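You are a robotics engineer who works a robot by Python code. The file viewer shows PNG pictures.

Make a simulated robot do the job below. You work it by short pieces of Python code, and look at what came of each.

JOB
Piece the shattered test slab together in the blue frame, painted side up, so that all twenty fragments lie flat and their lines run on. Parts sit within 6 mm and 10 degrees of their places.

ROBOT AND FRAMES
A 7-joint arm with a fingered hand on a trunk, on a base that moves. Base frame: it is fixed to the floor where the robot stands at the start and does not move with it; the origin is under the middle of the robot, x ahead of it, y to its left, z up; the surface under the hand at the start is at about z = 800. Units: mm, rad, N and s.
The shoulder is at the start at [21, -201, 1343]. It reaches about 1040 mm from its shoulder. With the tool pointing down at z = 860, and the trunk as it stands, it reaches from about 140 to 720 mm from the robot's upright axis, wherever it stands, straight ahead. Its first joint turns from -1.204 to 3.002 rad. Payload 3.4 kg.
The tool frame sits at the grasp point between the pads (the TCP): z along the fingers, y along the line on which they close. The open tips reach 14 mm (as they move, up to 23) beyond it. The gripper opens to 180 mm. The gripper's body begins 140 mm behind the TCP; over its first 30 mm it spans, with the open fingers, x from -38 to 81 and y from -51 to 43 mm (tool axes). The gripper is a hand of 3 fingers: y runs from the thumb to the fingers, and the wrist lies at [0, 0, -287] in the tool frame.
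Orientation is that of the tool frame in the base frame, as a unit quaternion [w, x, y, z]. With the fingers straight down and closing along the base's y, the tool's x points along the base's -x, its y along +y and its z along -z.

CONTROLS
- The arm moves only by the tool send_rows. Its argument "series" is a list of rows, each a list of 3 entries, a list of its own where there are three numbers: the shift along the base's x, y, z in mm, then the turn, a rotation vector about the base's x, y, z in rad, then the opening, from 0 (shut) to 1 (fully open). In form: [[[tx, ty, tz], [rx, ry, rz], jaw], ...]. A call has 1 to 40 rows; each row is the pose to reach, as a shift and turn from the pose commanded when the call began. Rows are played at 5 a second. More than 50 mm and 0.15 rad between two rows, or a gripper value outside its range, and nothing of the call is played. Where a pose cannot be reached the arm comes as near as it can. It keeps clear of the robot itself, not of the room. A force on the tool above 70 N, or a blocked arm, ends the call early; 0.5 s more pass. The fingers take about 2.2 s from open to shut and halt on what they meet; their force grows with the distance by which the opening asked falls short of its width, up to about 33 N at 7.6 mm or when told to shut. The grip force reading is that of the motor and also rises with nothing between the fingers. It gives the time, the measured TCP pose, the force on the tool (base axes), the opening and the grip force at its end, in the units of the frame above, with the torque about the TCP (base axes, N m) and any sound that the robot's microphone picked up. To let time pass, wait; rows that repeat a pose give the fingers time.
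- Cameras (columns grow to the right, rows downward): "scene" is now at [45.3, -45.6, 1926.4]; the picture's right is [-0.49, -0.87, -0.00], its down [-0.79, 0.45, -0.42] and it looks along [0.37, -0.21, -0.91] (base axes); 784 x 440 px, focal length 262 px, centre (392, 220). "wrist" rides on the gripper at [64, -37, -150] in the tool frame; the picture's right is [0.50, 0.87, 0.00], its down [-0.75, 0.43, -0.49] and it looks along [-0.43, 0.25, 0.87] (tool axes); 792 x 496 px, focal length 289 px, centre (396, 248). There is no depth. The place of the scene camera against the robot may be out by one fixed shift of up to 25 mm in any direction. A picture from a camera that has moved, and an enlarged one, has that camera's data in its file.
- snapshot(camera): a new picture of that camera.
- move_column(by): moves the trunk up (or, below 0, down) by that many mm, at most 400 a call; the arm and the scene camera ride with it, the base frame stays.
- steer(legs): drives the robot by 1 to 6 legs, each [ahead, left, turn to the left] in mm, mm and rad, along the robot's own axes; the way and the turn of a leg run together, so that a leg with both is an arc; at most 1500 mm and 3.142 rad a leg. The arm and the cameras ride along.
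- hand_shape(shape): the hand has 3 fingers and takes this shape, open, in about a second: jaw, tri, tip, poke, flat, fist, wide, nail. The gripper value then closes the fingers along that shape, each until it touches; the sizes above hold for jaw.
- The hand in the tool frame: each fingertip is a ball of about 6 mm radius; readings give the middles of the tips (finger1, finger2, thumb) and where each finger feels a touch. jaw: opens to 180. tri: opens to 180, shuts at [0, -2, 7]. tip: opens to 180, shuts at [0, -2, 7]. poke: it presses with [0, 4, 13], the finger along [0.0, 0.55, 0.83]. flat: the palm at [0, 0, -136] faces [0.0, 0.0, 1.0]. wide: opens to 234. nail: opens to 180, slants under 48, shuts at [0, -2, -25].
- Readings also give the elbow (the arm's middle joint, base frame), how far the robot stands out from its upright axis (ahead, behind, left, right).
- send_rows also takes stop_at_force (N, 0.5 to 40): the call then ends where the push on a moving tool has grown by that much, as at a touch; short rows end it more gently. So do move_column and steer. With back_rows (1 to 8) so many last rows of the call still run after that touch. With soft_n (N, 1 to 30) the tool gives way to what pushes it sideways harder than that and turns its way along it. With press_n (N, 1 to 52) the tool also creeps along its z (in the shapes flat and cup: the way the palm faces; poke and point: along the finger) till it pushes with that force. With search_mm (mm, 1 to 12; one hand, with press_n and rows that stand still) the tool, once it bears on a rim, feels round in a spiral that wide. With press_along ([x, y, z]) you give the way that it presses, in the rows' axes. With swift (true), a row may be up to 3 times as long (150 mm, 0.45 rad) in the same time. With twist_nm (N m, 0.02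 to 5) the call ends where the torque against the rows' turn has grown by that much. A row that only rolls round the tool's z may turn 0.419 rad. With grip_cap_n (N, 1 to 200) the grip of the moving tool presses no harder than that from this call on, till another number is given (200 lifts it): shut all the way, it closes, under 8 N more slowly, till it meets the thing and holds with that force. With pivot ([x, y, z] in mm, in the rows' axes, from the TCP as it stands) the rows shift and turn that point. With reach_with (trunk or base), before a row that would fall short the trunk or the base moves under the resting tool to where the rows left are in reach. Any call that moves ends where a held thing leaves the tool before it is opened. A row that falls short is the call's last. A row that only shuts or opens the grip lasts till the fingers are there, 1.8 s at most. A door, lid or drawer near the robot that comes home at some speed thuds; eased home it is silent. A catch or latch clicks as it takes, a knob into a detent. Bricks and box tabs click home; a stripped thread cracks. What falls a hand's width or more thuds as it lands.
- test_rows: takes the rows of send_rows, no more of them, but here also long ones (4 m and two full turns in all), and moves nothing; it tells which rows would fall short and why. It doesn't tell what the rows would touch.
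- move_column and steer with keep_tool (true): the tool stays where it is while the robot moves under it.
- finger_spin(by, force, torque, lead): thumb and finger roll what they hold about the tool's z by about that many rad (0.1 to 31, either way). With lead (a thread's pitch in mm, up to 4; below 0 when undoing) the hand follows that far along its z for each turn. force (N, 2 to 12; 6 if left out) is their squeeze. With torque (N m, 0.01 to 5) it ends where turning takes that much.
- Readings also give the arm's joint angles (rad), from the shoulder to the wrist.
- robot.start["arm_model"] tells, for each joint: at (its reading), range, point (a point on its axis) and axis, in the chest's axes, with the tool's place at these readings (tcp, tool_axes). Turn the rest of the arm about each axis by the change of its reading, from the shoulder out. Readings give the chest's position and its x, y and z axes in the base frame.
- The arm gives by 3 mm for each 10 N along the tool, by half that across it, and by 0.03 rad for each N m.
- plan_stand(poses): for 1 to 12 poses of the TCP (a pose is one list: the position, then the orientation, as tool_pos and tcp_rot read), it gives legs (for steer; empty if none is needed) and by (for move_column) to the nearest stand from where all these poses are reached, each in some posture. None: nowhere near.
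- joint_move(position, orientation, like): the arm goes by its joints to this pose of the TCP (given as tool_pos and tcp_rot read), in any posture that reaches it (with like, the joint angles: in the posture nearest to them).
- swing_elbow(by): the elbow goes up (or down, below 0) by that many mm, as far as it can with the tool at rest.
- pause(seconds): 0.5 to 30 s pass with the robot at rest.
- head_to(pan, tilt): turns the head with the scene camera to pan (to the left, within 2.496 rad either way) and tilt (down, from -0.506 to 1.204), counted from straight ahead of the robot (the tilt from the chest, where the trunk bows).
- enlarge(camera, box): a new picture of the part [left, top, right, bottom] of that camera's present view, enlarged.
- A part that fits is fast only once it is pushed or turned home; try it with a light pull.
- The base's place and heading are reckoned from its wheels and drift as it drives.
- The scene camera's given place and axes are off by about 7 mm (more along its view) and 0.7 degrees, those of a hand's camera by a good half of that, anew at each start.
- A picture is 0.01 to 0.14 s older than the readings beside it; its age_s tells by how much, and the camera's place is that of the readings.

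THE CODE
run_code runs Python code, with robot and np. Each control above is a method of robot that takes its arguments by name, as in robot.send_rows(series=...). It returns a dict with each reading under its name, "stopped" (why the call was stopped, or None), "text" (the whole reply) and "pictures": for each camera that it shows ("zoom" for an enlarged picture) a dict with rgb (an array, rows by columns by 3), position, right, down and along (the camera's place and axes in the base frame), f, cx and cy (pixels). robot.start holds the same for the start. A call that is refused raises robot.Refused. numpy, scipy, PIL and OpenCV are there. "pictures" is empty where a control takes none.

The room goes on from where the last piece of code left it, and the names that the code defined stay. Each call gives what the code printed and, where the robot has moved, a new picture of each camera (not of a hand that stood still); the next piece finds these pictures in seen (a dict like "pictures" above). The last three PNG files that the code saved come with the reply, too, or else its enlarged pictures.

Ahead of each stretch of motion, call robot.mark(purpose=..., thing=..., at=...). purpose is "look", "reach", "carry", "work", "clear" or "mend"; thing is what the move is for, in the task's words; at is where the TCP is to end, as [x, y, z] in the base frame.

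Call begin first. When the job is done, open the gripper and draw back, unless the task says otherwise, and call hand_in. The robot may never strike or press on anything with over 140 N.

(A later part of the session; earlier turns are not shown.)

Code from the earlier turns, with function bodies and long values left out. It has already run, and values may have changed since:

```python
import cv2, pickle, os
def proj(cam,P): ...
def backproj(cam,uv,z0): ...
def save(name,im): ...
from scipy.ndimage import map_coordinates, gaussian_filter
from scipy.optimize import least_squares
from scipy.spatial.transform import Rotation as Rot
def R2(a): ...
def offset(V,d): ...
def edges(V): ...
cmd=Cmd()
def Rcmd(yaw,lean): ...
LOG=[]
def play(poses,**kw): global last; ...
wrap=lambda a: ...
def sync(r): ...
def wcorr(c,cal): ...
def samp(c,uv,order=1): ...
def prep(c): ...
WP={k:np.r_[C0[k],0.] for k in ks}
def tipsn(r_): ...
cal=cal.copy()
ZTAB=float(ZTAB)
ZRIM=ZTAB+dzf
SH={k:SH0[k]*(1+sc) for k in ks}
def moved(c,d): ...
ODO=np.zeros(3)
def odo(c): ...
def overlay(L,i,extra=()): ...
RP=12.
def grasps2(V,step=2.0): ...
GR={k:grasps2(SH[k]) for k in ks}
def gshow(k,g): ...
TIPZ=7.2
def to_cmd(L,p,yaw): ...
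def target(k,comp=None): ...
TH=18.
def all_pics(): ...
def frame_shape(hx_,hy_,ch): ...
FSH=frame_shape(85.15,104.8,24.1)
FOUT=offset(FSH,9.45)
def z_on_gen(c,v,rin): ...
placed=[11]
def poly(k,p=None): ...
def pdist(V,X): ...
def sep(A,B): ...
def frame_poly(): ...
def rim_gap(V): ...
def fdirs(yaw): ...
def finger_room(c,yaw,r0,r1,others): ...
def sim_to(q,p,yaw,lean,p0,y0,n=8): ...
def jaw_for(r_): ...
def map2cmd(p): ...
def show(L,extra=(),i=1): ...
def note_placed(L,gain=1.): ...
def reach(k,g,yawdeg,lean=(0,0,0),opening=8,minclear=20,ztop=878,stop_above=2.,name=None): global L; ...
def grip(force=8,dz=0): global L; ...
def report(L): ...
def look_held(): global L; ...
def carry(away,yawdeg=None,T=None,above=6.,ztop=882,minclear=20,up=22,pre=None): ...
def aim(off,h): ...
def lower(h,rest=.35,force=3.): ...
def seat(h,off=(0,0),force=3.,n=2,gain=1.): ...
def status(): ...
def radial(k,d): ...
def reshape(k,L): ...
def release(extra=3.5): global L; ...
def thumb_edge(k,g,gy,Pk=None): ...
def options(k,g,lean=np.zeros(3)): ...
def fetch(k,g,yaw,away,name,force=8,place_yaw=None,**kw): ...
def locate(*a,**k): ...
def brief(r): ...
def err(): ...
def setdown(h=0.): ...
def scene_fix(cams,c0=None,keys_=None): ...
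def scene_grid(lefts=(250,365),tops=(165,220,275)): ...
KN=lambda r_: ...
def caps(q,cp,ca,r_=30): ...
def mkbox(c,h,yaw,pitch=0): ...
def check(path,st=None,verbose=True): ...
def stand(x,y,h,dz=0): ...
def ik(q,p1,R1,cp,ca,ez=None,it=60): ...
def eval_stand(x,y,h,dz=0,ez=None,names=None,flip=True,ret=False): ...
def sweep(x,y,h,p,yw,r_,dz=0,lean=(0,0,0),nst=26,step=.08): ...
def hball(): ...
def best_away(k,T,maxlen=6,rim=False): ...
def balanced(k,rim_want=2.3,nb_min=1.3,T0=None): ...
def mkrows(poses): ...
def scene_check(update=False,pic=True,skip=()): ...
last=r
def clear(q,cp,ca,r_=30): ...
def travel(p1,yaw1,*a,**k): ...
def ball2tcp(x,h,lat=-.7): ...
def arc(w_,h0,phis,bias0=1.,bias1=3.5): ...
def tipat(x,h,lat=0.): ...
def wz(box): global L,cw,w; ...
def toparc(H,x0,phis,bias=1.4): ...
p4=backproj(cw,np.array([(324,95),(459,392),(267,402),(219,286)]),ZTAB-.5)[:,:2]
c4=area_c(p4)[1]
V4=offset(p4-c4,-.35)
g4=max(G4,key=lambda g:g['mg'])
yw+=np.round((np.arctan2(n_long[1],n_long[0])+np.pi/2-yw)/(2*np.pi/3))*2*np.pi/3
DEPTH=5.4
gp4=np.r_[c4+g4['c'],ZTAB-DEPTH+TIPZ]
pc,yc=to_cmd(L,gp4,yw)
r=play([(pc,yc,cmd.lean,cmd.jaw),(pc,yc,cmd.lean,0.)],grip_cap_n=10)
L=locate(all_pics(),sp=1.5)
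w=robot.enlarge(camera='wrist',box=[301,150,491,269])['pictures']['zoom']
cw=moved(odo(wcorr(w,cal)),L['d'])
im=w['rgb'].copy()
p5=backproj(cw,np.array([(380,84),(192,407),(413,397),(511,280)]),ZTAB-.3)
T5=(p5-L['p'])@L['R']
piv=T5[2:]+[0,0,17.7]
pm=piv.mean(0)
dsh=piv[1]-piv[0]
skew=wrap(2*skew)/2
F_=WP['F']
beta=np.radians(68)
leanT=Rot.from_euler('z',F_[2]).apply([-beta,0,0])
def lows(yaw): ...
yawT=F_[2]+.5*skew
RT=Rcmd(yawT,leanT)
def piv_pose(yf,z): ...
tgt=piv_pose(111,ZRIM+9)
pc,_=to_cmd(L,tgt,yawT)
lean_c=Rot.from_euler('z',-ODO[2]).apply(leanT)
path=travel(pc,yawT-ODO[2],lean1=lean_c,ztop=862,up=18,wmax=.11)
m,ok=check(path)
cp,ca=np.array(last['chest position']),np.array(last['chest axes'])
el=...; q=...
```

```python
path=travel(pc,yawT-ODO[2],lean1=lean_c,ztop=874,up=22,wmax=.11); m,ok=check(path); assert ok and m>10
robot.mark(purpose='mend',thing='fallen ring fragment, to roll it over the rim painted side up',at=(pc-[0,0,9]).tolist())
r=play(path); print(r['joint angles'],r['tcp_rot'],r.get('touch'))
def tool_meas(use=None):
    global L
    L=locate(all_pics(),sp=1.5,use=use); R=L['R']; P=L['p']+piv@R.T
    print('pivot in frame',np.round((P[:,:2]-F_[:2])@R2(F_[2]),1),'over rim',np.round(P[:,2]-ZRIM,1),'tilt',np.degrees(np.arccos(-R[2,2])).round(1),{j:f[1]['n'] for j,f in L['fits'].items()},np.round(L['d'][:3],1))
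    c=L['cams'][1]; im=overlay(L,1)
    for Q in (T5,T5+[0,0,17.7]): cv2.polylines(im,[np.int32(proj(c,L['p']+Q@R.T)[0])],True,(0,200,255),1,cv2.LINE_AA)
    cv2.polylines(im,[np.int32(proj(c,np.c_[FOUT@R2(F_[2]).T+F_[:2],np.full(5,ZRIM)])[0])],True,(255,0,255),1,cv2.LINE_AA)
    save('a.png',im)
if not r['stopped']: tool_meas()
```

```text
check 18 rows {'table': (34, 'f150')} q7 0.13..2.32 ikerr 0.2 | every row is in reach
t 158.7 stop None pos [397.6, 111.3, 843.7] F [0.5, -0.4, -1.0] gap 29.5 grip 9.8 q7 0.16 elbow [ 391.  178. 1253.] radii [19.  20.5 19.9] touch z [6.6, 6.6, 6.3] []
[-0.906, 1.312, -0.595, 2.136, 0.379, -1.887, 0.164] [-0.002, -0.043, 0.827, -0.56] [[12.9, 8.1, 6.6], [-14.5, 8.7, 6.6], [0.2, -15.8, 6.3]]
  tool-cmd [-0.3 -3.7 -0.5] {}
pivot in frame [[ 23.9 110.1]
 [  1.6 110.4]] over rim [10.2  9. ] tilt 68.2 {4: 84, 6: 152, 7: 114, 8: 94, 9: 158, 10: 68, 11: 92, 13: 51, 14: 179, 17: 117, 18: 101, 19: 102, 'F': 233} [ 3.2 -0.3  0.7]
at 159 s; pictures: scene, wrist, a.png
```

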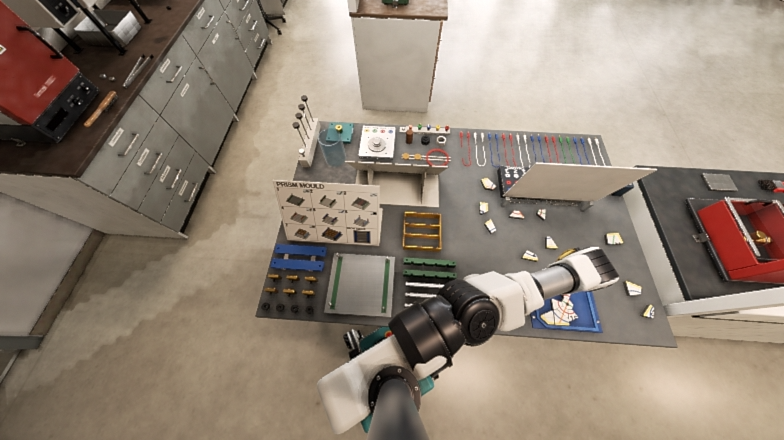

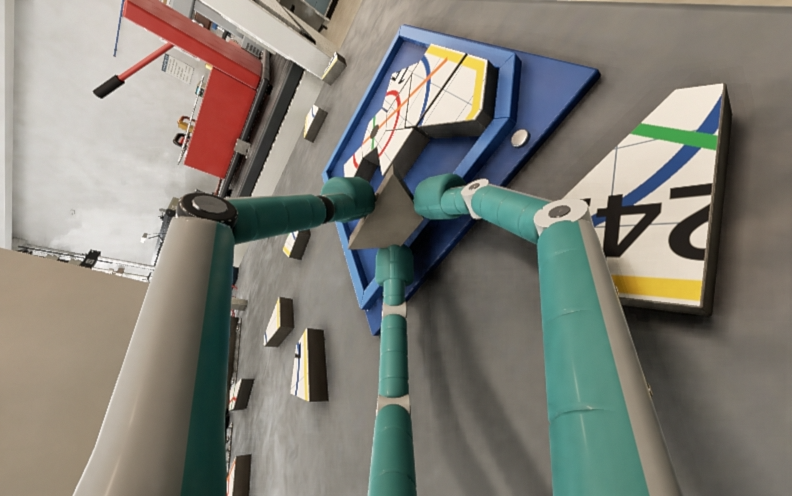

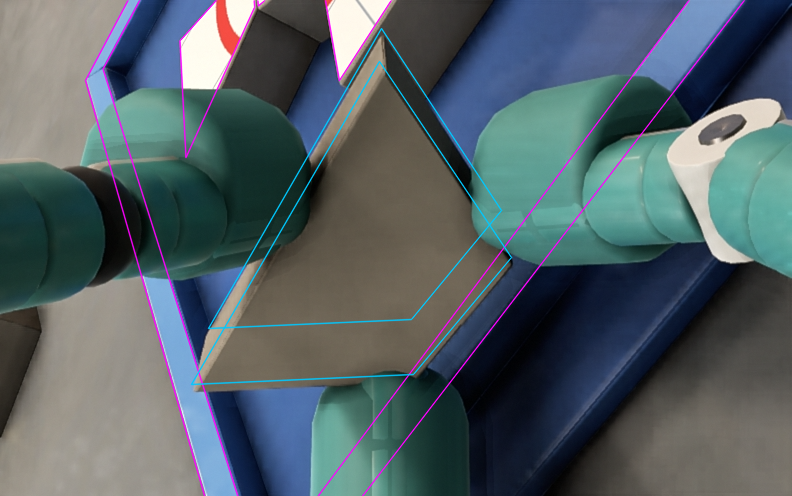

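```python
pc=cmd.p+[0,-.7,-11]
r=play([(cmd.p+(pc-cmd.p)*f,cmd.yaw,cmd.lean,cmd.jaw) for f in (.2,.45,.62,.73,.82,.91,1)],stop_at_force=2); print(r.get('touch'))
if r['stopped']: cmd.p=np.array(r['tool_pos'],float)
tool_meas()
```

```text
t 161.0 stop stopped in row 7: the force on the tool changed by as much as was asked; the commanded pose now lies on the row's line, as far along as the tool got pos [396.4, 110.9, 834.1] F [0.5, -0.6, 1.5] gap 29.6 grip 7.5 q7 0.19 elbow [ 399.  182. 1248.] radii [17.8 21.1 19.6] touch z [7.2, 6.5, 5.7] []
[[12.9, 8.3, 7.2], [-14.8, 8.4, 6.5], [-0.2, -16.2, 5.7]]
  tool-cmd [ 0.2 -4.   0.8] {}
pivot in frame [[ 23.3 109.9]
 [  1.  110.2]] over rim [1.4 0.3] tilt 67.8 {4: 73, 6: 154, 7: 111, 8: 112, 9: 159, 10: 49, 11: 84, 13: 65, 14: 174, 17: 116, 18: 109, 19: 104, 'F': 201} [ 2.7 -0.6  1.8]
at 161 s; pictures: scene, wrist, a.png
```

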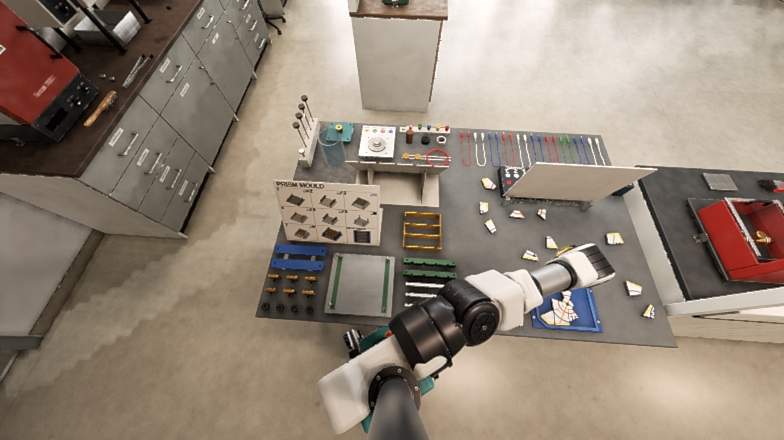

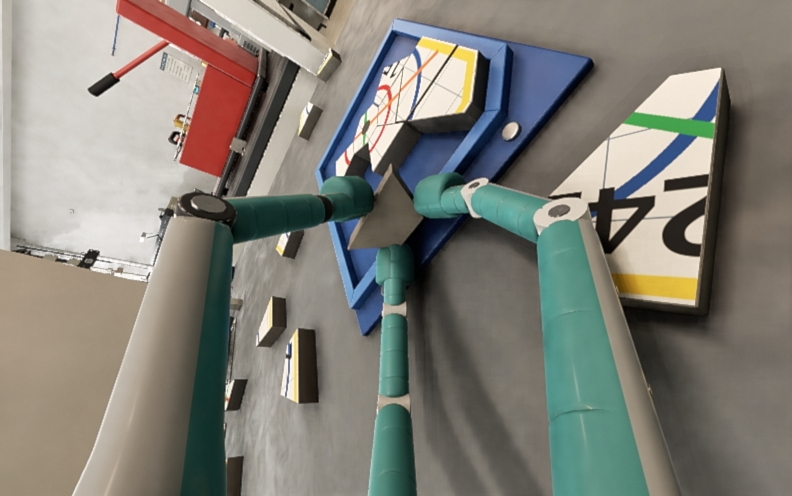

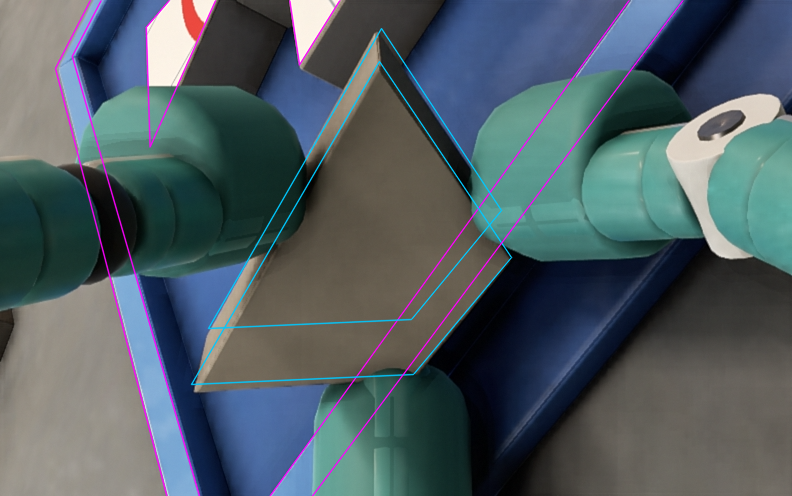

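```python
back=-Rcmd(cmd.yaw,cmd.lean).apply([0,0,1]); p0=cmd.p.copy()
path=[(p0,cmd.yaw,cmd.lean,jaw_for(25.5))]+[(p0+back*b+[0,0,u],cmd.yaw,cmd.lean,jaw_for(r_)) for b,u,r_ in [(2,3,31),(12,6,37),(35,9,42),(62,11,42),(72,12,42)]]
m,ok=check(path); assert ok
r=play(path)
w=robot.enlarge(camera='wrist',box=[280,120,560,295])['pictures']['zoom']; save('a.png',w['rgb'])
```

```text
check 6 rows {'table': (18, 'f150')} q7 0.18..0.38 ikerr 0.2 | every row is in reach
t 163.7 stop None pos [392.3, 177.7, 873.9] F [-0.3, 0.4, -0.3] gap 72.5 grip 0.1 q7 0.33 elbow [ 435.  204. 1248.] radii [43.4 42.4 43.1] touch z [] []
at 164 s; pictures: scene, wrist, a.png
```

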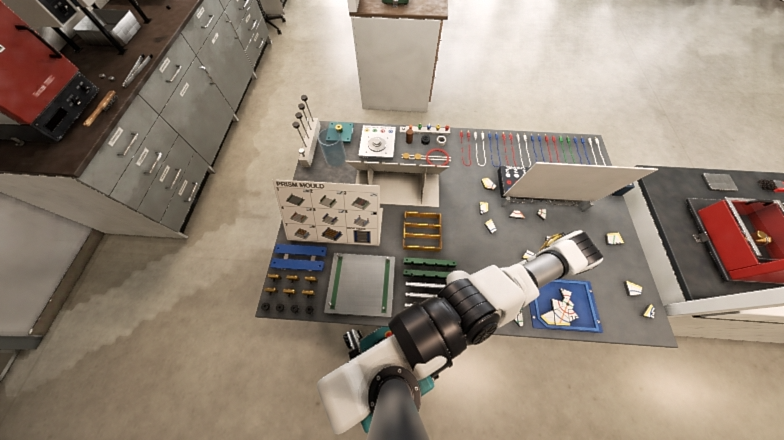

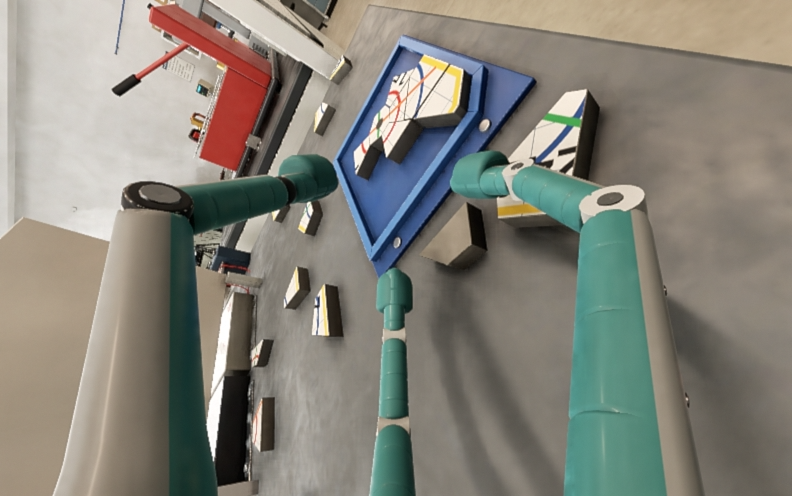

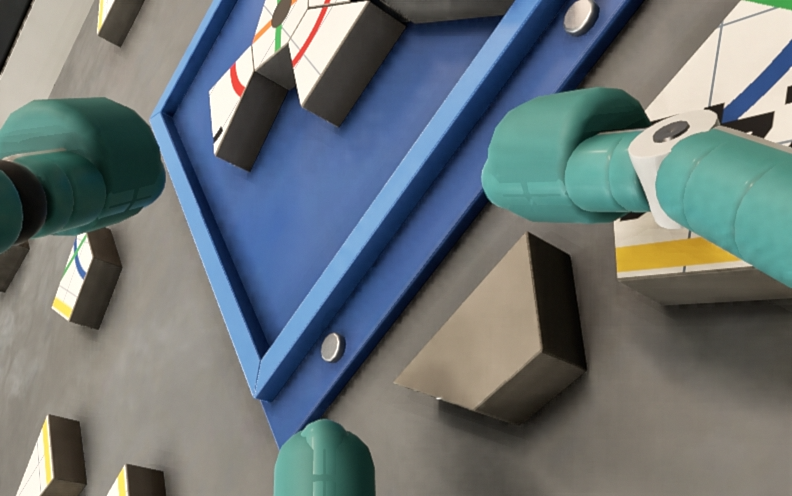

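```python
L=locate(all_pics(),sp=1.5,free={j:1.5 for j in placed+[18]}); cw=moved(odo(wcorr(w,cal)),L['d'])
p6=backproj(cw,np.array([(528,232),(395,383),(474,411),(541,352)]),ZTAB-.3)[:,:2]; print(np.round(p6,1),np.linalg.norm(np.roll(p6,-1,0)-p6,axis=1),np.round((p6-F_[:2])@R2(F_[2]),1))
save('a.png',w['rgb'][::4,::4])
```

```text
tool-cmd [ 0.2 -3.8  0.1] {11: ([-0.1, -2.7, 0.2], 56, 0.14), 13: ([0.3, -2.8, 0.3], 79, 0.26), 7: ([0.0, -2.5, 0.3], 99, 0.32), 19: ([0.1, -2.6, 0.1], 99, 0.28), 17: ([0.1, -2.3, 0.3], 105, 0.17), 6: ([-0.1, -2.6, 0.1], 154, 0.26), 14: ([0.1, -2.5, 0.0], 176, 0.22), 18: ([-0.4, -0.4, -0.0], 115, 0.12)}
[[368.5 152.6]
 [421.9 152.1]
 [405.5 178.5]
 [383.3 180.8]] [53.42835535 31.08079503 22.27276095 31.85674291] [[-13.8 170.9]
 [ 39.6 168. ]
 [ 24.4 195.1]
 [  2.3 198.4]]
at 164 s; pictures: a.png
```

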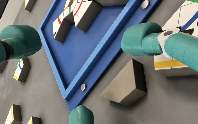

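```python
import inspect
fn=[k for k,v in globals().items() if inspect.isfunction(v)]
print(fn)
s=robot.snapshot(camera='scene'); w=robot.snapshot(camera='wrist')
from PIL import Image
Image.fromarray(s['pictures']['scene']['rgb']).save('a.png')
Image.fromarray(w['pictures']['wrist']['rgb']).save('b.png')
```

```text
['proj', 'backproj', 'ortho', 'save', 'tile', 'map_coordinates', 'gaussian_filter', 'tile2w', 'lin', 'refine', 'least_squares', 'R2', 'area_c', 'offset', 'camx', 'wp', 'attach', 'draw', 'edges', 'find_adj', 'unpack', 'mark_tips', 'q_down', 'ray', 'tri', 'cS', 'cW', 'tw2', 'o2w', 'line_of', 'grasps', 'gscore', 'px', 'fk', 'Rtool', 'rot_of', 'yaw_of', 'Rcmd', 'mkrows', 'brief', 'play', 'travel', 'wrap', 'sync', 'vert', 'frames', 'caps', 'tcp_of', 'jac', 'ik', 'clear', 'check', 'wrist_pics', 'wrist_grid', 'camR', 'wcorr', 'samp', 'prep', 'edge_pts', 'poly_meas', 'fit2d', 'tipsn', 'pack_obs', 'ba', '_ls', 'gn', 'run_ba', 'offs', 'tool_from_cam', 'moved', 'odo', 'obs_of', 'locate', 'overlay', 'grasps2', '_g', 'contact', 'gshow', 'gnear', 'grasp_pose', 'to_cmd', 'descend', 'refit', 'tcp_pics', 'held_from', 'target', 'place_pose', 'all_pics', 'frame_shape', 'adopt', 'z_on_gen', 'brentq', 'poly', 'pdist', 'sep', 'frame_poly', 'rim_gap', 'fdirs', 'finger_room', 'sim_to', 'options', 'jaw_for', 'map2cmd', 'show', 'note_placed', 'reach', 'grip', 'report', 'look_held', 'carry', 'aim', 'lower', 'seat', 'release', 'status', 'radial', 'reshape', 'thumb_edge', 'fetch', '_loc', 'err', 'setdown', 'scene_fix', 'scene_grid', 'KN', 'mkbox', 'stand', 'eval_stand', 'sweep', 'hball', 'best_away', 'balanced', 'scene_check', '_clear', '_travel', 'ball2tcp', 'arc', 'tipat', 'wz', 'toparc', 'lows', 'piv_pose', 'tool_meas']
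at 164 s; pictures: a.png, b.png
```

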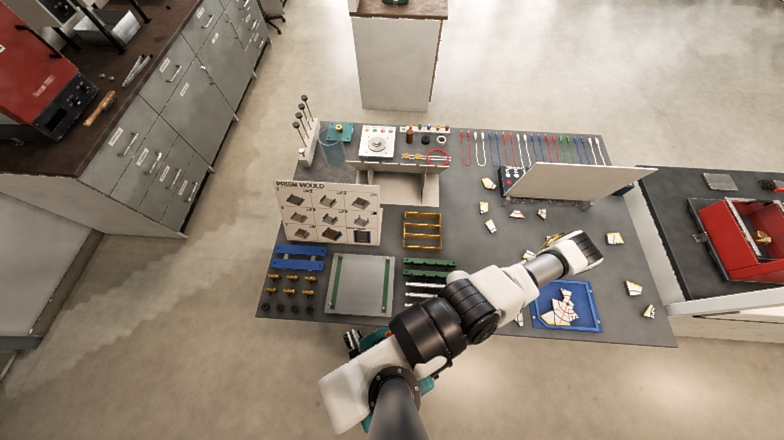

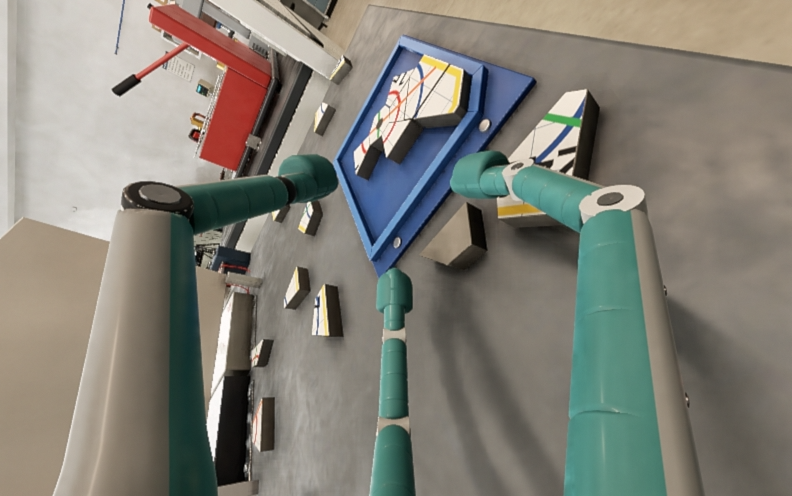

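```python
print(SH[1], [round(e[4],1) for e in edges(SH[1])]); print(last['text']); print(TIPZ,DEPTH,TH)
```

```text
[[  9.73450214  14.86171202]
 [ 19.43227614  -5.30419281]
 [ -2.30161095 -27.94557353]
 [-20.52374301  21.91551199]] [np.float64(22.4), np.float64(31.4), np.float64(53.1), np.float64(31.1)]
clock: 163.7
tool_pos: [392.3, 177.7, 873.9]
tcp_rot: [-0.002, -0.044, 0.829, -0.557]
force: [-0.3, 0.4, -0.3]
moment: [0.0, -0.01, 0.0]
finger_gap: 72.5
grip_force: 0.1
shape: jaw
fingertips: [[37.8, 21.3, 7.3], [-36.5, 21.6, 6.8], [0.2, -43.1, 7.4]]
joint angles: [-0.389, 1.388, -1.089, 2.32, 0.552, -2.032, 0.328]
elbow: [435.3, 203.6, 1248.0]
joints allow a turn about the tool's z of: [2.618, -3.316]
trunk travel left (down, up): [-450.0, 92.0]
robot x, y, heading: [96.7, 667.0, 0.627]
stands out: [274.0, 292.0, 262.0, 657.0]
chest position: [104.9, 661.1, 1342.8]
chest axes: [[0.8075, 0.5898, -0.0048], [-0.5898, 0.8075, 0.0056], [0.0072, -0.0017, 1.0]]
head pan, tilt: [-0.517, 1.127]
stops so far: 1
7.2 5.4 18.0
at 164 s; pictures: none, as the robot has not moved
```

```python
def planview(x0=260,x1=520,y0=-160,y1=260,s=3,extra=()):
    H=int((x1-x0)*s);W=int((y1-y0)*s); im=np.full((H,W,3),255,np.uint8)
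    f=lambda V:np.int32(np.c_[(y1-V[:,1])*s,(x1-V[:,0])*s])
    cv2.polylines(im,[f(frame_poly())],True,(0,0,255),1); cv2.polylines(im,[f(FOUT@R2(WP['F'][2]).T+WP['F'][:2])],True,(0,0,255),1)
    for k in range(1,21):
        V=poly(k,target(k))
        if k in placed: cv2.fillPoly(im,[f(poly(k))],(200,230,200))
        cv2.polylines(im,[f(V)],True,(90,90,90),1); cv2.putText(im,str(k),tuple(f(V.mean(0)[None])[0]-[8,-6]),0,.6,(0,0,0),2)
        for e,(a,b,t,n,l) in enumerate(edges(V)): cv2.putText(im,str(e),tuple(f(((a+b)/2-3.5*n)[None])[0]-[3,-4]),0,.35,(200,0,0),1)
        if k not in placed and k in WP:
            V=poly(k); cv2.polylines(im,[f(V)],True,(200,0,0),1); cv2.putText(im,str(k),tuple(f(V.mean(0)[None])[0]-[8,-6]),0,.6,(200,0,0),2)
            for e,(a,b,t,n,l) in enumerate(edges(V)): cv2.putText(im,str(e),tuple(f(((a+b)/2-3.5*n)[None])[0]-[3,-4]),0,.35,(200,0,0),1)
    for V in extra: cv2.polylines(im,[f(np.array(V))],True,(255,0,255),1)
    return im
save('a.png',planview(extra=[p6]))
print(RP,[KN(r) for r in (20,30,40,50,60,96)],leanT,np.degrees(yawT),np.degrees(beta),cmd.p,cmd.lean,np.degrees(cmd.yaw))
print(p6,c4,V4,g4,T5,piv,pm)
for g in GR[18][:8]: gshow(18,g)
```

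```text
12.0 [np.float64(62.4), np.float64(67.77777777777777), np.float64(72.27272727272727), np.float64(76.0), np.float64(78.5), np.float64(84.0)] [-1.18569159 -0.05183053  0.        ] 5.644260211834263 68.0 [393.02211794 177.57172321 873.07167473] [-1.18530360e+00 -6.00526816e-02 -1.69406589e-21] 6.041639729102427
[[368.45233946 152.61046239]
 [421.87786797 152.06086381]
 [405.49683191 178.4744489 ]
 [383.34297975 180.77286464]] [464.66247108 186.46405064] [[ 14.01724227 -26.02445181]
 [-26.61953919   6.64105673]
 [  1.48824748  19.99073125]
 [ 16.63437276   4.95036703]] {'th': np.float64(1.9373154697137058), 'c': array([1.46016426, 3.39269539]), 'r': np.float64(21.06084222862383), 'es': (1, 0, 3), 'mg': np.float64(4.7976473897533305), 'mgs': array([ 5.06768224, 23.82324484,  4.79764739]), 'dev': array([-4.40518314, -0.20625419, -4.17042459])} [[ 24.77927186 -15.5239956    2.19197175]
 [-28.7031081  -16.17351379   1.74356893]
 [-11.61616782  10.55143799   2.0894274 ]
 [ 10.57887007  12.99494253   2.29212285]] [[-11.61616782  10.55143799  19.7894274 ]
 [ 10.57887007  12.99494253  19.99212285]] [-0.51864888 11.77319026 19.89077512]
18 (4, 3, 1) th 28 r 29.5 mg [ 7.4 31.9 11.6] dev [-15.  17.  -2.] c [8.  2.9] score 21
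18 (4, 3, 1) th 26 r 29.5 mg [ 5.8 30.4 12.3] dev [-17.  15.  -4.] c [8.5 2.8] score 21
18 (4, 3, 1) th 30 r 29.5 mg [ 9.  33.4 10.9] dev [-13.  19.  -0.] c [7.5 2.9] score 23
18 (4, 3, 1) th 24 r 29.5 mg [ 4.3 28.8 13.1] dev [-19.  13.  -6.] c [9.  2.8] score 25
18 (4, 3, 1) th 32 r 29.6 mg [10.6 32.7 10.1] dev [-11.  21.   2.] c [7. 3.] score 25
18 (4, 3, 1) th 34 r 29.7 mg [12.1 31.1  9.4] dev [-9. 23.  4.] c [6.5 3. ] score 28
18 (-1, 3, 1) th 14 r 30.4 mg [ 0.  21.4 17.2] dev [-12.   3. -16.] c [11.1  2.4] score 29
18 (4, 3, 1) th 22 r 29.6 mg [ 2.7 27.3 13.8] dev [-21.  11.  -8.] c [9.5 2.7] score 30
at 164 s; pictures: a.png
```

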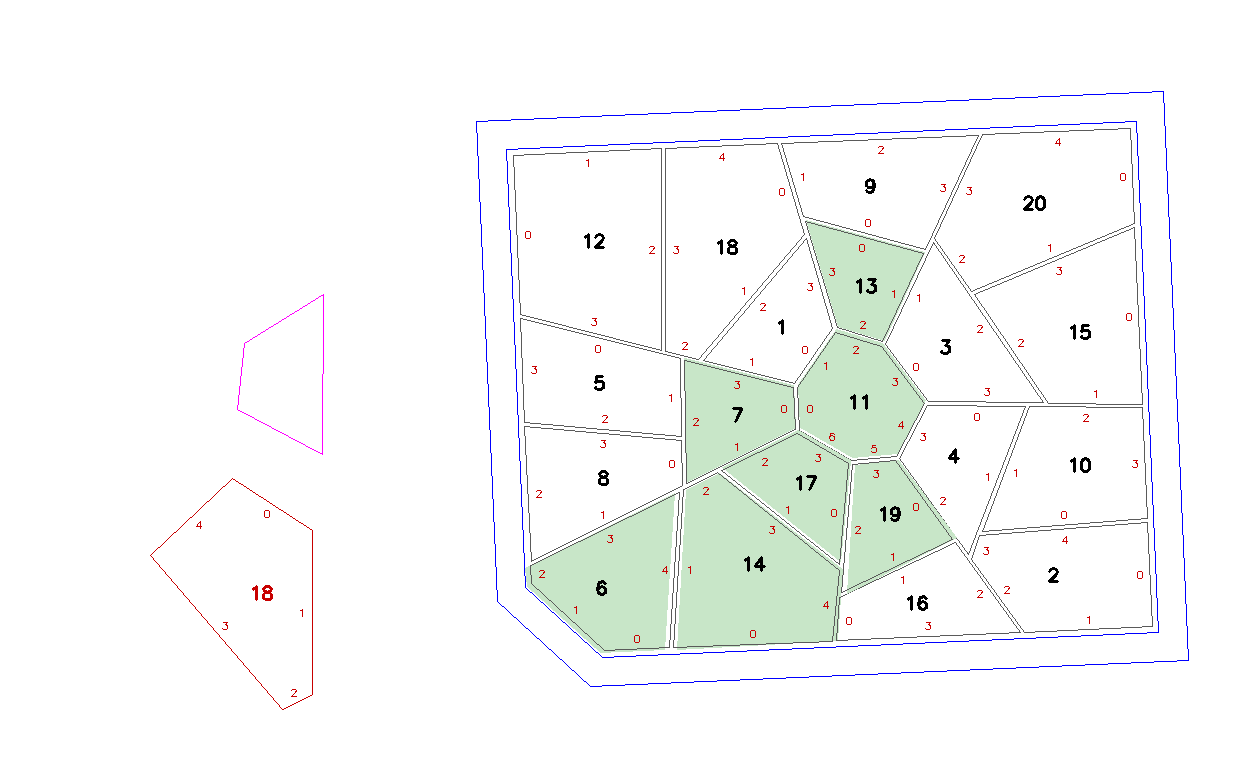

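```python
L=locate(all_pics(),sp=1.5)
w=robot.enlarge(camera='wrist',box=[390,165,560,280])['pictures']['zoom']; cw=moved(odo(wcorr(w,cal)),L['d']); im=w['rgb'].copy()
for V in (p6,poly(18)):
    for P_ in V:
        uv=proj(cw,np.r_[P_,ZTAB])[0]; cv2.circle(im,(int(uv[0]),int(uv[1])),3,(255,0,255),1)
save('a.png',im); print(L['p'],L['d'],list(L['P']))
```

```text
  tool-cmd [ 0.2 -3.7  0.1] {}
[393.19630783 173.82676845 873.19007418] [ 3.08843368e+00 -5.96920551e-01  9.87481168e-01  1.69695641e-03
  1.84576268e-03  7.72610266e-04] [3, 6, 7, 8, 9, 10, 11, 13, 14, 17, 18, 19, 'F']
at 164 s; pictures: a.png
```

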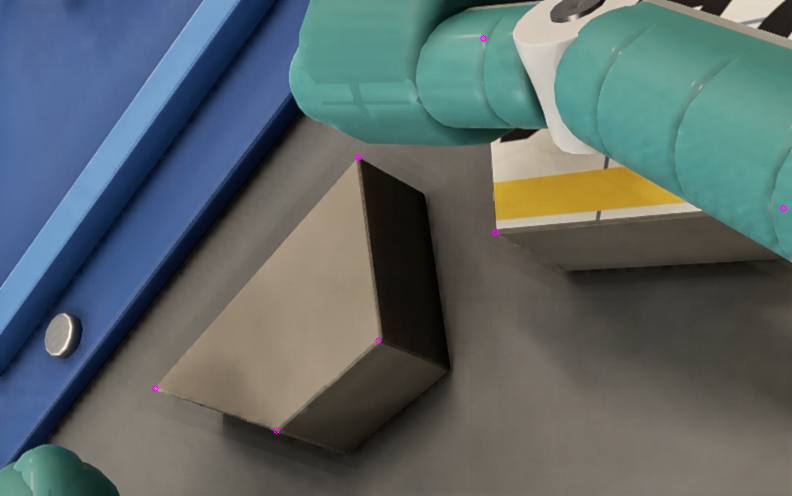

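```python
SM=offset(SH[1]*[1,-1],.35)   # mirrored body outline (unpainted side up)
def fitcorners(S,Pts):
    best=None
    for rev in (1,-1):
        for sh in range(len(S)):
            A=np.roll(S[::rev],sh,0); a=A-A.mean(0); b=Pts-Pts.mean(0)
            th=np.arctan2((a[:,0]*b[:,1]-a[:,1]*b[:,0]).sum(),(a*b).sum()); t=Pts.mean(0)-R2(th)@A.mean(0); e=np.abs(A@R2(th).T+t-Pts).max()
            if best is None or e<best[0]: best=(e,np.r_[t,th])
    return best
e,PM=fitcorners(SM,p6); print(e,PM,SM@R2(PM[2]).T+PM[:2])
GM=grasps2(offset(SM,-.35),1.); 
gm=max([g for g in GM if min(g['es'])>=0 and set(g['es'])=={1,2,3}],key=lambda g:g['mg']); gshow('1m',gm)
def gpose_m(P,yn=0):
    c=P[:2]+R2(P[2])@gm['c']; y=gm['th']+P[2]-np.radians(30); y+=np.round((yn-y)/(2*np.pi/3))*2*np.pi/3; return c,y
c,y=gpose_m(PM); print(c,np.degrees(y))
VM=SM@R2(PM[2]).T+PM[:2]
def pads(c,y,r): return c+(r+6)*fdirs(y)
def room(c,y,r): return np.round([pdist(VM,pads(c,y,r))-12,pdist(offset(poly(18),.35),pads(c,y,r))-12],1)
print(room(c,y,gm['r']))
best=[]
for r_ in (28,30,32,34):
    for dx in np.arange(0,14,.5):
        for dy in np.arange(-2,12,.5):
            best.append((room(c+[dx,dy],y,r_).min(),r_,dx,dy))
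for r_ in (28,30,32,34):
    b=max(x for x in best if x[1]==r_); print(b,room(c+b[2:],y,r_))
```

```text
0.6538961250146258 [394.45897247 164.19217743   1.90469391] [[405.51615047 178.58824295]
 [382.87788858 181.18834443]
 [368.24421595 152.51843295]
 [422.53176409 151.62361942]]
1m (1, 2, 3) th 39 r 21.4 mg [ 4.4 24.2  4.6] dev [-5. -1. -4.] c [ 3.7 -0.5] score 9
[393.69524921 167.87998213] -1.8690776040584767
[[-0.4 -0.4 -0.3]
 [-2.5 45.  37.7]]
(np.float64(1.6), 28, np.float64(8.0), np.float64(4.5)) [[ 1.6 15.4  1.6]
 [ 2.2 59.  45.3]]
(np.float64(2.8), 30, np.float64(9.5), np.float64(5.0)) [[ 2.8 18.9  3.1]
 [ 3.  62.4 47.3]]
(np.float64(4.0), 32, np.float64(11.5), np.float64(6.0)) [[ 4.2 23.1  4. ]
 [ 4.5 66.3 49.5]]
(np.float64(5.5), 34, np.float64(13.0), np.float64(6.5)) [[ 5.5 26.6  5.5]
 [ 5.5 69.7 51.5]]
at 164 s; pictures: none, as the robot has not moved
```

```python
def lowest(p,yaw,lean,j):
    R=Rcmd(yaw,lean); r_=j*90+5.6; P=p+R.apply(tipsn(r_+6)); s_=np.sqrt(max(0,1-R.as_matrix()[2,2]**2))
    return (P[:,2]-6-6*s_).min()
pc=map2cmd(np.r_[c+[11.5,6],837.5])
path=travel(pc+[0,0,8],y-ODO[2],jaw_for(32),np.zeros(3),ztop=866,wmax=.13)+[(pc,y-ODO[2],np.zeros(3),jaw_for(32))]
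print([round(lowest(*x),1) for x in path])
m,ok=check(path)
if ok and m>15:
    robot.mark(purpose='mend',thing='slab fragment 1 (lies painted side down): take it to turn it over',at=np.r_[pc[:2],820.3].tolist())
    r=play(path); print(r['joint angles'])
    L=locate(all_pics(),free={18:2},sp=1.5)
    w=robot.enlarge(camera='wrist',box=[396-110,215-55,396+110,215+83])['pictures']['zoom']; cw=moved(odo(wcorr(prep(w),cal)),L['d']); im=w['rgb'].copy()
    for V in (VM,poly(18)):
        for P_ in V:
            uv=proj(cw,np.r_[P_,ZTAB])[0]; cv2.circle(im,(int(uv[0]),int(uv[1])),3,(255,0,255),1)
    save('a.png',im); print(L['p'],L['d'],list(L['P']))
```

```text
[np.float64(836.6), np.float64(837.6), np.float64(838.4), np.float64(839.0), np.float64(839.1), np.float64(838.4), np.float64(837.4), np.float64(836.1), np.float64(834.6), np.float64(832.8), np.float64(830.8), np.float64(822.8)]
check 12 rows {'table': (55, 'm150')} q7 0.33..1.08 ikerr 0.1 | every row is in reach
t 166.6 stop None pos [407.9, 177.4, 836.4] F [0.7, -0.2, -0.4] gap 53.7 grip 0.0 q7 1.00 elbow [ 344.  176. 1480.] radii [33.4 31.2 33.1] touch z [] []
[0.6, 2.117, -2.203, 1.965, -0.66, 0.061, 1.002]
  tool-cmd [ 0.2 -2.2  0.1] {18: ([-0.0, 0.7, -0.1], 135, 0.14)}
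[408.419125   176.06434764 836.09004958] [ 1.87480011  2.25373714  0.60505298 -0.00269066  0.00229504 -0.00384616] [3, 5, 7, 8, 9, 13, 18, 'F']
at 167 s; pictures: scene, wrist, a.png
```

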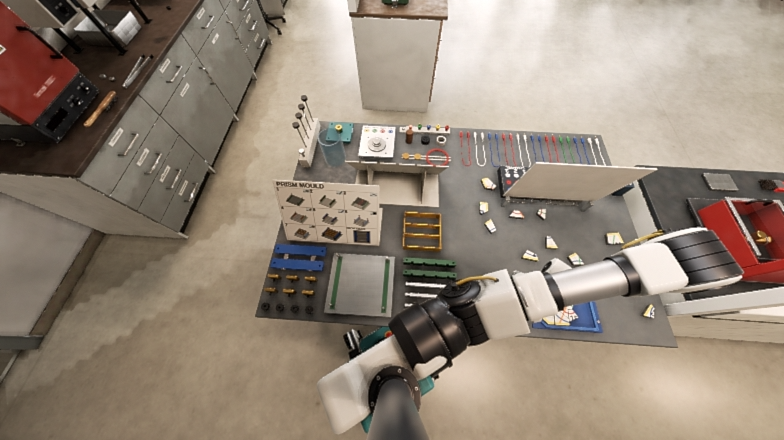

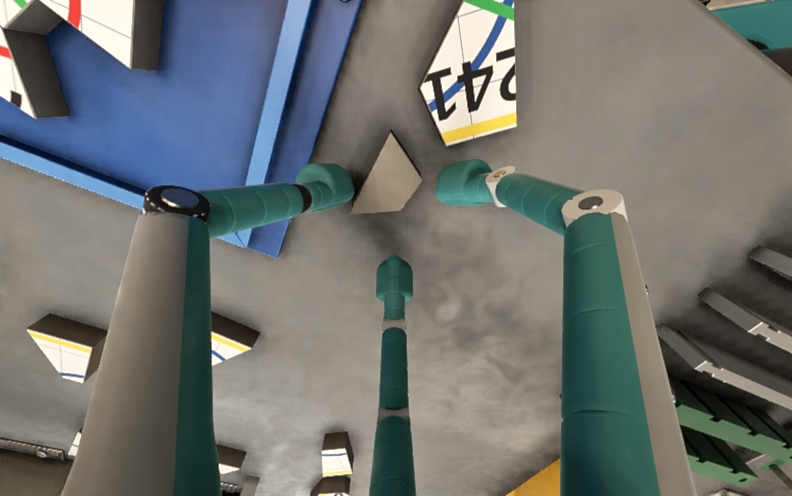

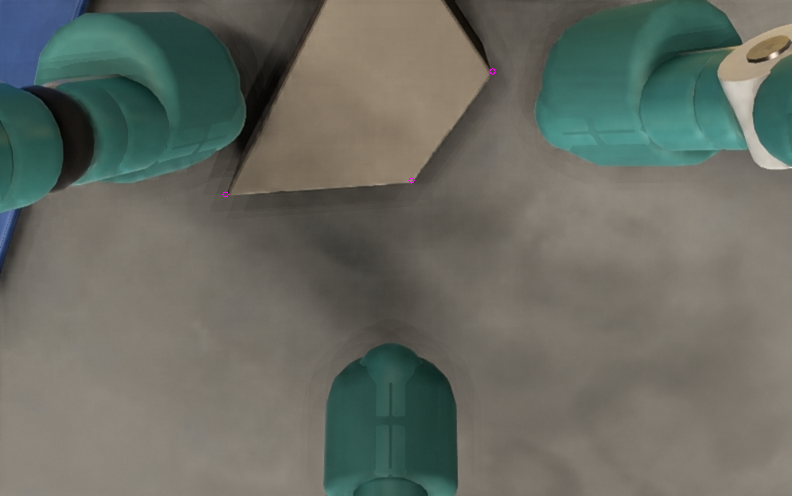

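```python
def edge_fit_raw(cams,S,P,z,rngs=(2.5,1.2)):
    P=np.array(P,float)
    for rng in rngs:
        V=S@R2(P[2]).T+P[:2]; n_=[];d_=[];X=[]; E0=edges(S)
        for e,(a,b,t,n,l) in enumerate(edges(V)):
            for s_ in np.arange(2,l-2,1.):
                X0=np.r_[a+t*s_,z]
                for cc in sorted(cams,key=lambda q:-q['f']):
                    d=np.arange(-rng-.8,rng+.8,.05); uv,zz=proj(cc,X0+d[:,None]*np.r_[n,0]); h,w_=cc['rgb'].shape[:2]
                    if (uv>2).all() and (uv[:,0]<w_-2).all() and (uv[:,1]<h-2).all():
                        I=samp(cc,uv[None])[0]; Y=gaussian_filter(I[:,0].astype(float),2.5); G=-np.gradient(Y); G[np.abs(d)>rng]=0; j=G.argmax()
                        o=I[min(len(d)-1,j+10)]
                        if G[j]>.8 and not o[1]>o[0]*1.25: X.append(X0[:2]+d[j]*n); n_.append(E0[e][3]); d_.append(E0[e][3]@E0[e][0])
                        break
        X,n_,d_=map(np.array,(X,n_,d_)); f=lambda q:(((X-q[:2])@R2(q[2]))*n_).sum(1)-d_
        P=least_squares(f,P,loss='cauchy',f_scale=.25,x_scale=[1,1,.03]).x
    return P,len(X),np.round(np.percentile(f(P),[10,50,90]),2)
PM2,n_,res=edge_fit_raw(L['cams'],offset(SM,-.3),PM,ZTAB); print(PM2-PM,n_,res); PM=PM2; WP[18]=L['P'][18].copy()
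VM=SM@R2(PM[2]).T+PM[:2]; c,y=gpose_m(PM); zg=ZTAB-DEPTH+TIPZ
seq=[([11.5,6],32),([9,3.6],28.5),([6,1.],25.3),([3.2,-1.0],23.)]
for o,r_ in seq: print(room(c+o,y,r_).tolist())
p1,y1=to_cmd(L,np.r_[c+seq[0][0],zg],y); Z3=np.zeros(3)
path=[(np.r_[p1[:2],cmd.p[2]-2],y1,Z3,cmd.jaw),(np.r_[p1[:2],p1[2]+6],y1,Z3,cmd.jaw),(p1,y1,Z3,cmd.jaw)]
path+=[(to_cmd(L,np.r_[c+o,zg],y)[0],y1,Z3,jaw_for(r_)) for o,r_ in seq[1:]]
path+=[(path[-1][0],y1,Z3,0.)]
assert room(c+seq[0][0],y,32).min()>3
r=play(path,grip_cap_n=10,stop_at_force=6)
if r['stopped']: print(r['text']); sync(r)
L=locate(all_pics(),free={18:2},sp=1.5)
PH,n_,res=edge_fit_raw(L['cams'],offset(SM,-.3),PM+[3,-1,0],ZTAB,(3.5,2,1.2)); print(PH-PM,n_,res,L['p'])
save('a.png',overlay(L,1,[(offset(SM,-.3)@R2(PH[2]).T+PH[:2],ZTAB)]))
```

```text
[0.12440743 0.29806011 0.00876494] 125 [0.09 0.25 0.35]
[[4.1, 23.1, 4.1], [4.0, 66.2, 50.1]]
[[0.7, 16.2, 3.0], [2.0, 60.3, 47.5]]
[[-1.4, 9.1, 2.5], [0.3, 54.3, 44.7]]
[[-2.1, 3.4, 2.2], [-0.7, 49.5, 42.2]]
t 168.8 stop None pos [397.7, 169.4, 819.7] F [-0.2, 0.1, -0.1] gap 33.5 grip 10.2 q7 0.96 elbow [ 332.  164. 1466.] radii [19.2 18.3 21. ] touch z [6.2, 6.2, 5.3] []
  tool-cmd [ 0.  -2.8 -0.7] {18: ([-0.1, -0.0, 0.0], 133, 0.1)}
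[ 1.79255519 -2.76069863 -0.02078272] 94 [0.11 0.2  0.62] [396.94057308 166.53549874 821.03989647]
at 169 s; pictures: scene, wrist, a.png
```

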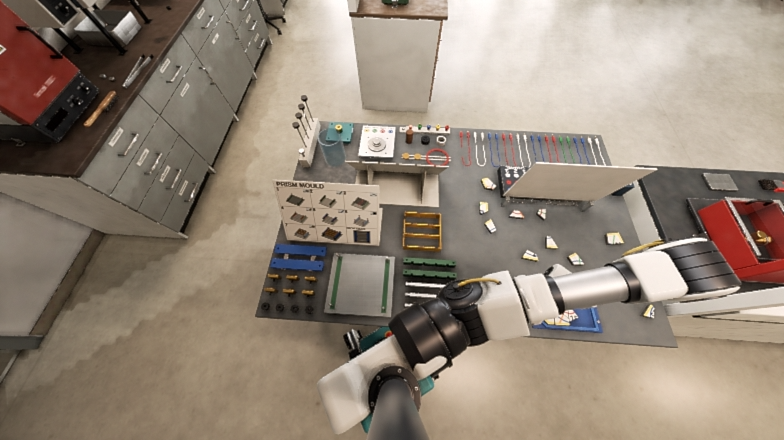

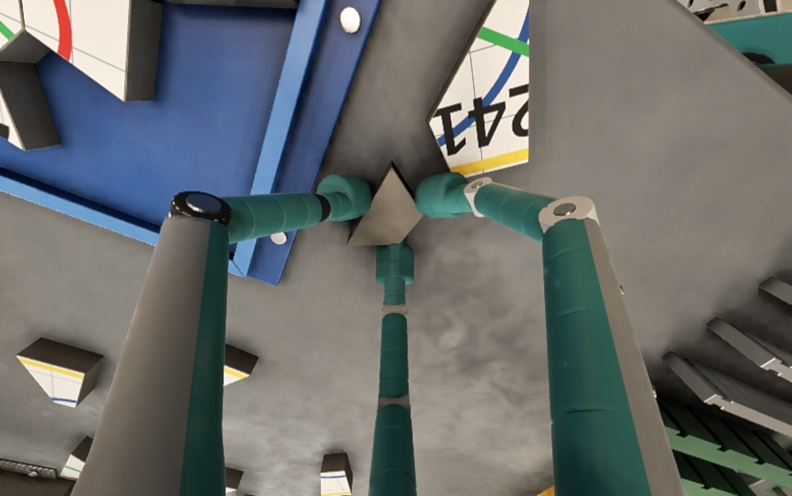

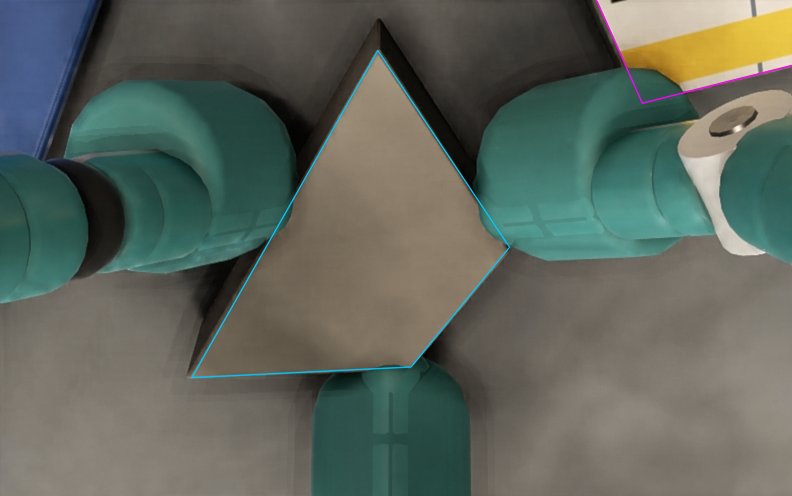

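```python
VH=SM@R2(PH[2]).T+PH[:2]
T5=(np.c_[VH,np.full(4,ZTAB)]-L['p'])@L['R']; print(np.round(T5,1),last['fingertips'])
piv=T5[np.argsort(T5[:,1])[-2:]]+[0,0,17.7]; piv=piv[np.argsort(piv[:,0])]; pm=piv.mean(0); print(piv)
F_=WP['F']
ys=np.radians(np.arange(-10,15,.1)); dz=[lows(yy)[0].max() for yy in ys]
def lv(yy):
    pz=Rcmd(yy,leanT).apply(piv)[:,2]; return abs(pz[0]-pz[1])
yawT=ys[np.argmin([lv(yy) for yy in ys])]; print('yawT',np.degrees(yawT),lows(yawT))
RT=Rcmd(yawT,leanT); pp=piv_pose(108.3,ZRIM); print(pp)
P=pp+RT.apply(piv); print(np.round((P[:,:2]-F_[:2])@R2(F_[2]),1),P[:,2]-ZRIM)
for r_ in (20,30,40,52):
    Q=pp+[0,0,.55*(r_-20)]+RT.apply(tipsn(r_+6)); print(r_,np.round((Q[:,:2]-F_[:2])@R2(F_[2]),1).tolist(),np.round(Q[:,2]-ZRIM,1))
print(FOUT,FSH, (poly(18)-F_[:2])@R2(F_[2]))
print([ (l['clock'],l['tool_pos'],l['force'],l['finger_gap'],l['stopped']) for l in LOG[-10:]])
```

```text
[[-10.4   9.7   1. ]
 [ 12.2  12.    1.1]
 [ 26.5 -16.8   1.1]
 [-27.8 -17.    0.8]] [[16.5, 9.8, 5.9], [-15.3, 10.1, 5.7], [-0.3, -21.0, 5.7]]
[[-10.43475076   9.71093375  18.70462014]
 [ 12.23395039  12.02742732  18.82821003]]
yawT 8.499999999999936 (array([0., 0.]), array([-5.1, -9.6]))
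[398.38636949 104.66390625 832.64231552]
[[ 23.4 108.4]
 [  0.6 108.2]] [-0.00676649  0.00676649]
20 [[-9.7, 119.0], [35.1, 120.7], [16.7, 105.3]] [ 4.5  0.1 38.2]
30 [[-18.9, 120.5], [43.2, 122.9], [17.8, 101.6]] [ 6.2  0.2 53. ]
40 [[-28.0, 122.0], [51.2, 125.1], [18.8, 97.9]] [ 7.9  0.2 67.7]
52 [[-39.0, 123.8], [61.0, 127.8], [20.1, 93.4]] [10.   0.3 85.4]
[[  94.841209    114.62333995]
 [  94.841209   -114.66403417]
 [ -94.82426735 -114.66403417]
 [ -94.82426735   84.89334857]
 [ -65.09427597  114.62333995]] [[  85.30777711  105.12011308]
 [  85.30777711 -105.10027193]
 [ -85.30432471 -105.10027193]
 [ -85.30432471   80.65236375]
 [ -60.83657539  105.12011308]] [[-20.37957223 201.76932221]
 [-38.87518293 176.07404594]
 [-93.65184393 178.37396891]
 [-98.1048791  188.56420827]
 [-44.88359485 230.41308745]]
[(144.6, [470.4, 195.6, 826.2], [-0.2, -0.1, 0.0], 78.4, None), (145.9, [490.0, 220.7, 832.7], [-0.2, -0.4, 1.9], 78.5, None), (147.8, [485.2, 212.5, 830.7], [-0.1, -0.5, -0.9], 78.4, None), (152.3, [465.9, 192.4, 823.8], [0.1, 0.2, 0.5], 49.7, None), (154.1, [465.7, 194.7, 822.2], [0.5, -0.5, -0.1], 29.7, None), (158.7, [397.6, 111.3, 843.7], [0.5, -0.4, -1.0], 29.5, None), (161.0, [396.4, 110.9, 834.1], [0.5, -0.6, 1.5], 29.6, "stopped in row 7: the force on the tool changed by as much as was asked; the commanded pose now lies on the row's line, as far along as the tool got"), (163.7, [392.3, 177.7, 873.9], [-0.3, 0.4, -0.3], 72.5, None), (166.6, [407.9, 177.4, 836.4], [0.7, -0.2, -0.4], 53.7, None), (168.8, [397.7, 169.4, 819.7], [-0.2, 0.1, -0.1], 33.5, None)]
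at 169 s; pictures: none, as the robot has not moved
```

```python
for yd in (3,4,5,6): print(yd,lows(np.radians(yd)))
yawT=np.radians(4.5); RT=Rcmd(yawT,leanT); pp=piv_pose(108.3,ZRIM)
kn=pp+RT.apply(np.array([[np.cos(a)*KN(20),np.sin(a)*KN(20),-75] for a in np.radians([30,150])])); print('knuckles',np.round(kn,1))
pc=map2cmd(pp+[0,0,8])+[0,1.,1.3]; cmd.jaw=0.
lean_c=Rot.from_euler('z',-ODO[2]).apply(leanT)
path=travel(pc+[0,0,10],yawT-ODO[2],0.,lean_c,ztop=860,up=24,wmax=.12)+[(pc+[0,0,2],yawT-ODO[2],lean_c,0.),(pc,yawT-ODO[2],lean_c,0.)]
print([round(float((p+Rcmd(a,b).apply(np.r_[T5,T5+[0,0,18]]))[:,2].min()),1) for p,a,b,j in path])
m,ok=check([(p,a,b,.17) for p,a,b,j in path]); assert ok and m>5
robot.mark(purpose='mend',thing='slab fragment 1: turn it painted side up over the rim',at=(pc-[0,0,8]).tolist())
r=play(path); print(r['joint angles'])
tool_meas()
```

```text
3 (array([2., 0.]), array([-6. , -6.8]))
4 (array([1.6, 0. ]), array([-5.8, -7.3]))
5 (array([1.3, 0. ]), array([-5.7, -7.8]))
6 (array([0.9, 0. ]), array([-5.5, -8.4]))
knuckles [[339.1 182.6 833.7]
 [446.9 188.7 830.2]]
[809.8, 826.6, 829.4, 831.6, 833.5, 835.2, 836.5, 837.3, 837.7, 837.6, 837.1, 836.3, 835.1, 832.6, 824.6, 822.6]
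check 16 rows {'table': (27, 'f150')} q7 0.29..1.05 ikerr 0.3 | every row is in reach
t 170.4 stop stopped in row 7: the held thing left the tool; the commanded pose is now the measured one pos [400.6, 158.7, 853.4] F [-0.7, 0.6, 0.5] gap 8.8 grip 0.0 q7 1.03 elbow [ 423.  217. 1498.] radii [ 9.2  9.5 12.2] touch z [] []
[0.099, 2.059, -1.93, 2.11, -0.559, -0.264, 1.035]
  tool-cmd [-7.8 45.9 13.1] {}
pivot in frame [[ 22.1 178.5]
 [ -0.4 181.9]] over rim [17.8 17.1] tilt 11.0 {5: 105, 6: 73, 7: 122, 11: 79, 13: 111, 14: 27, 17: 44, 18: 160, 'F': 117} [-2.5  2.2 -0.2]
at 171 s; pictures: scene, wrist, a.png
```

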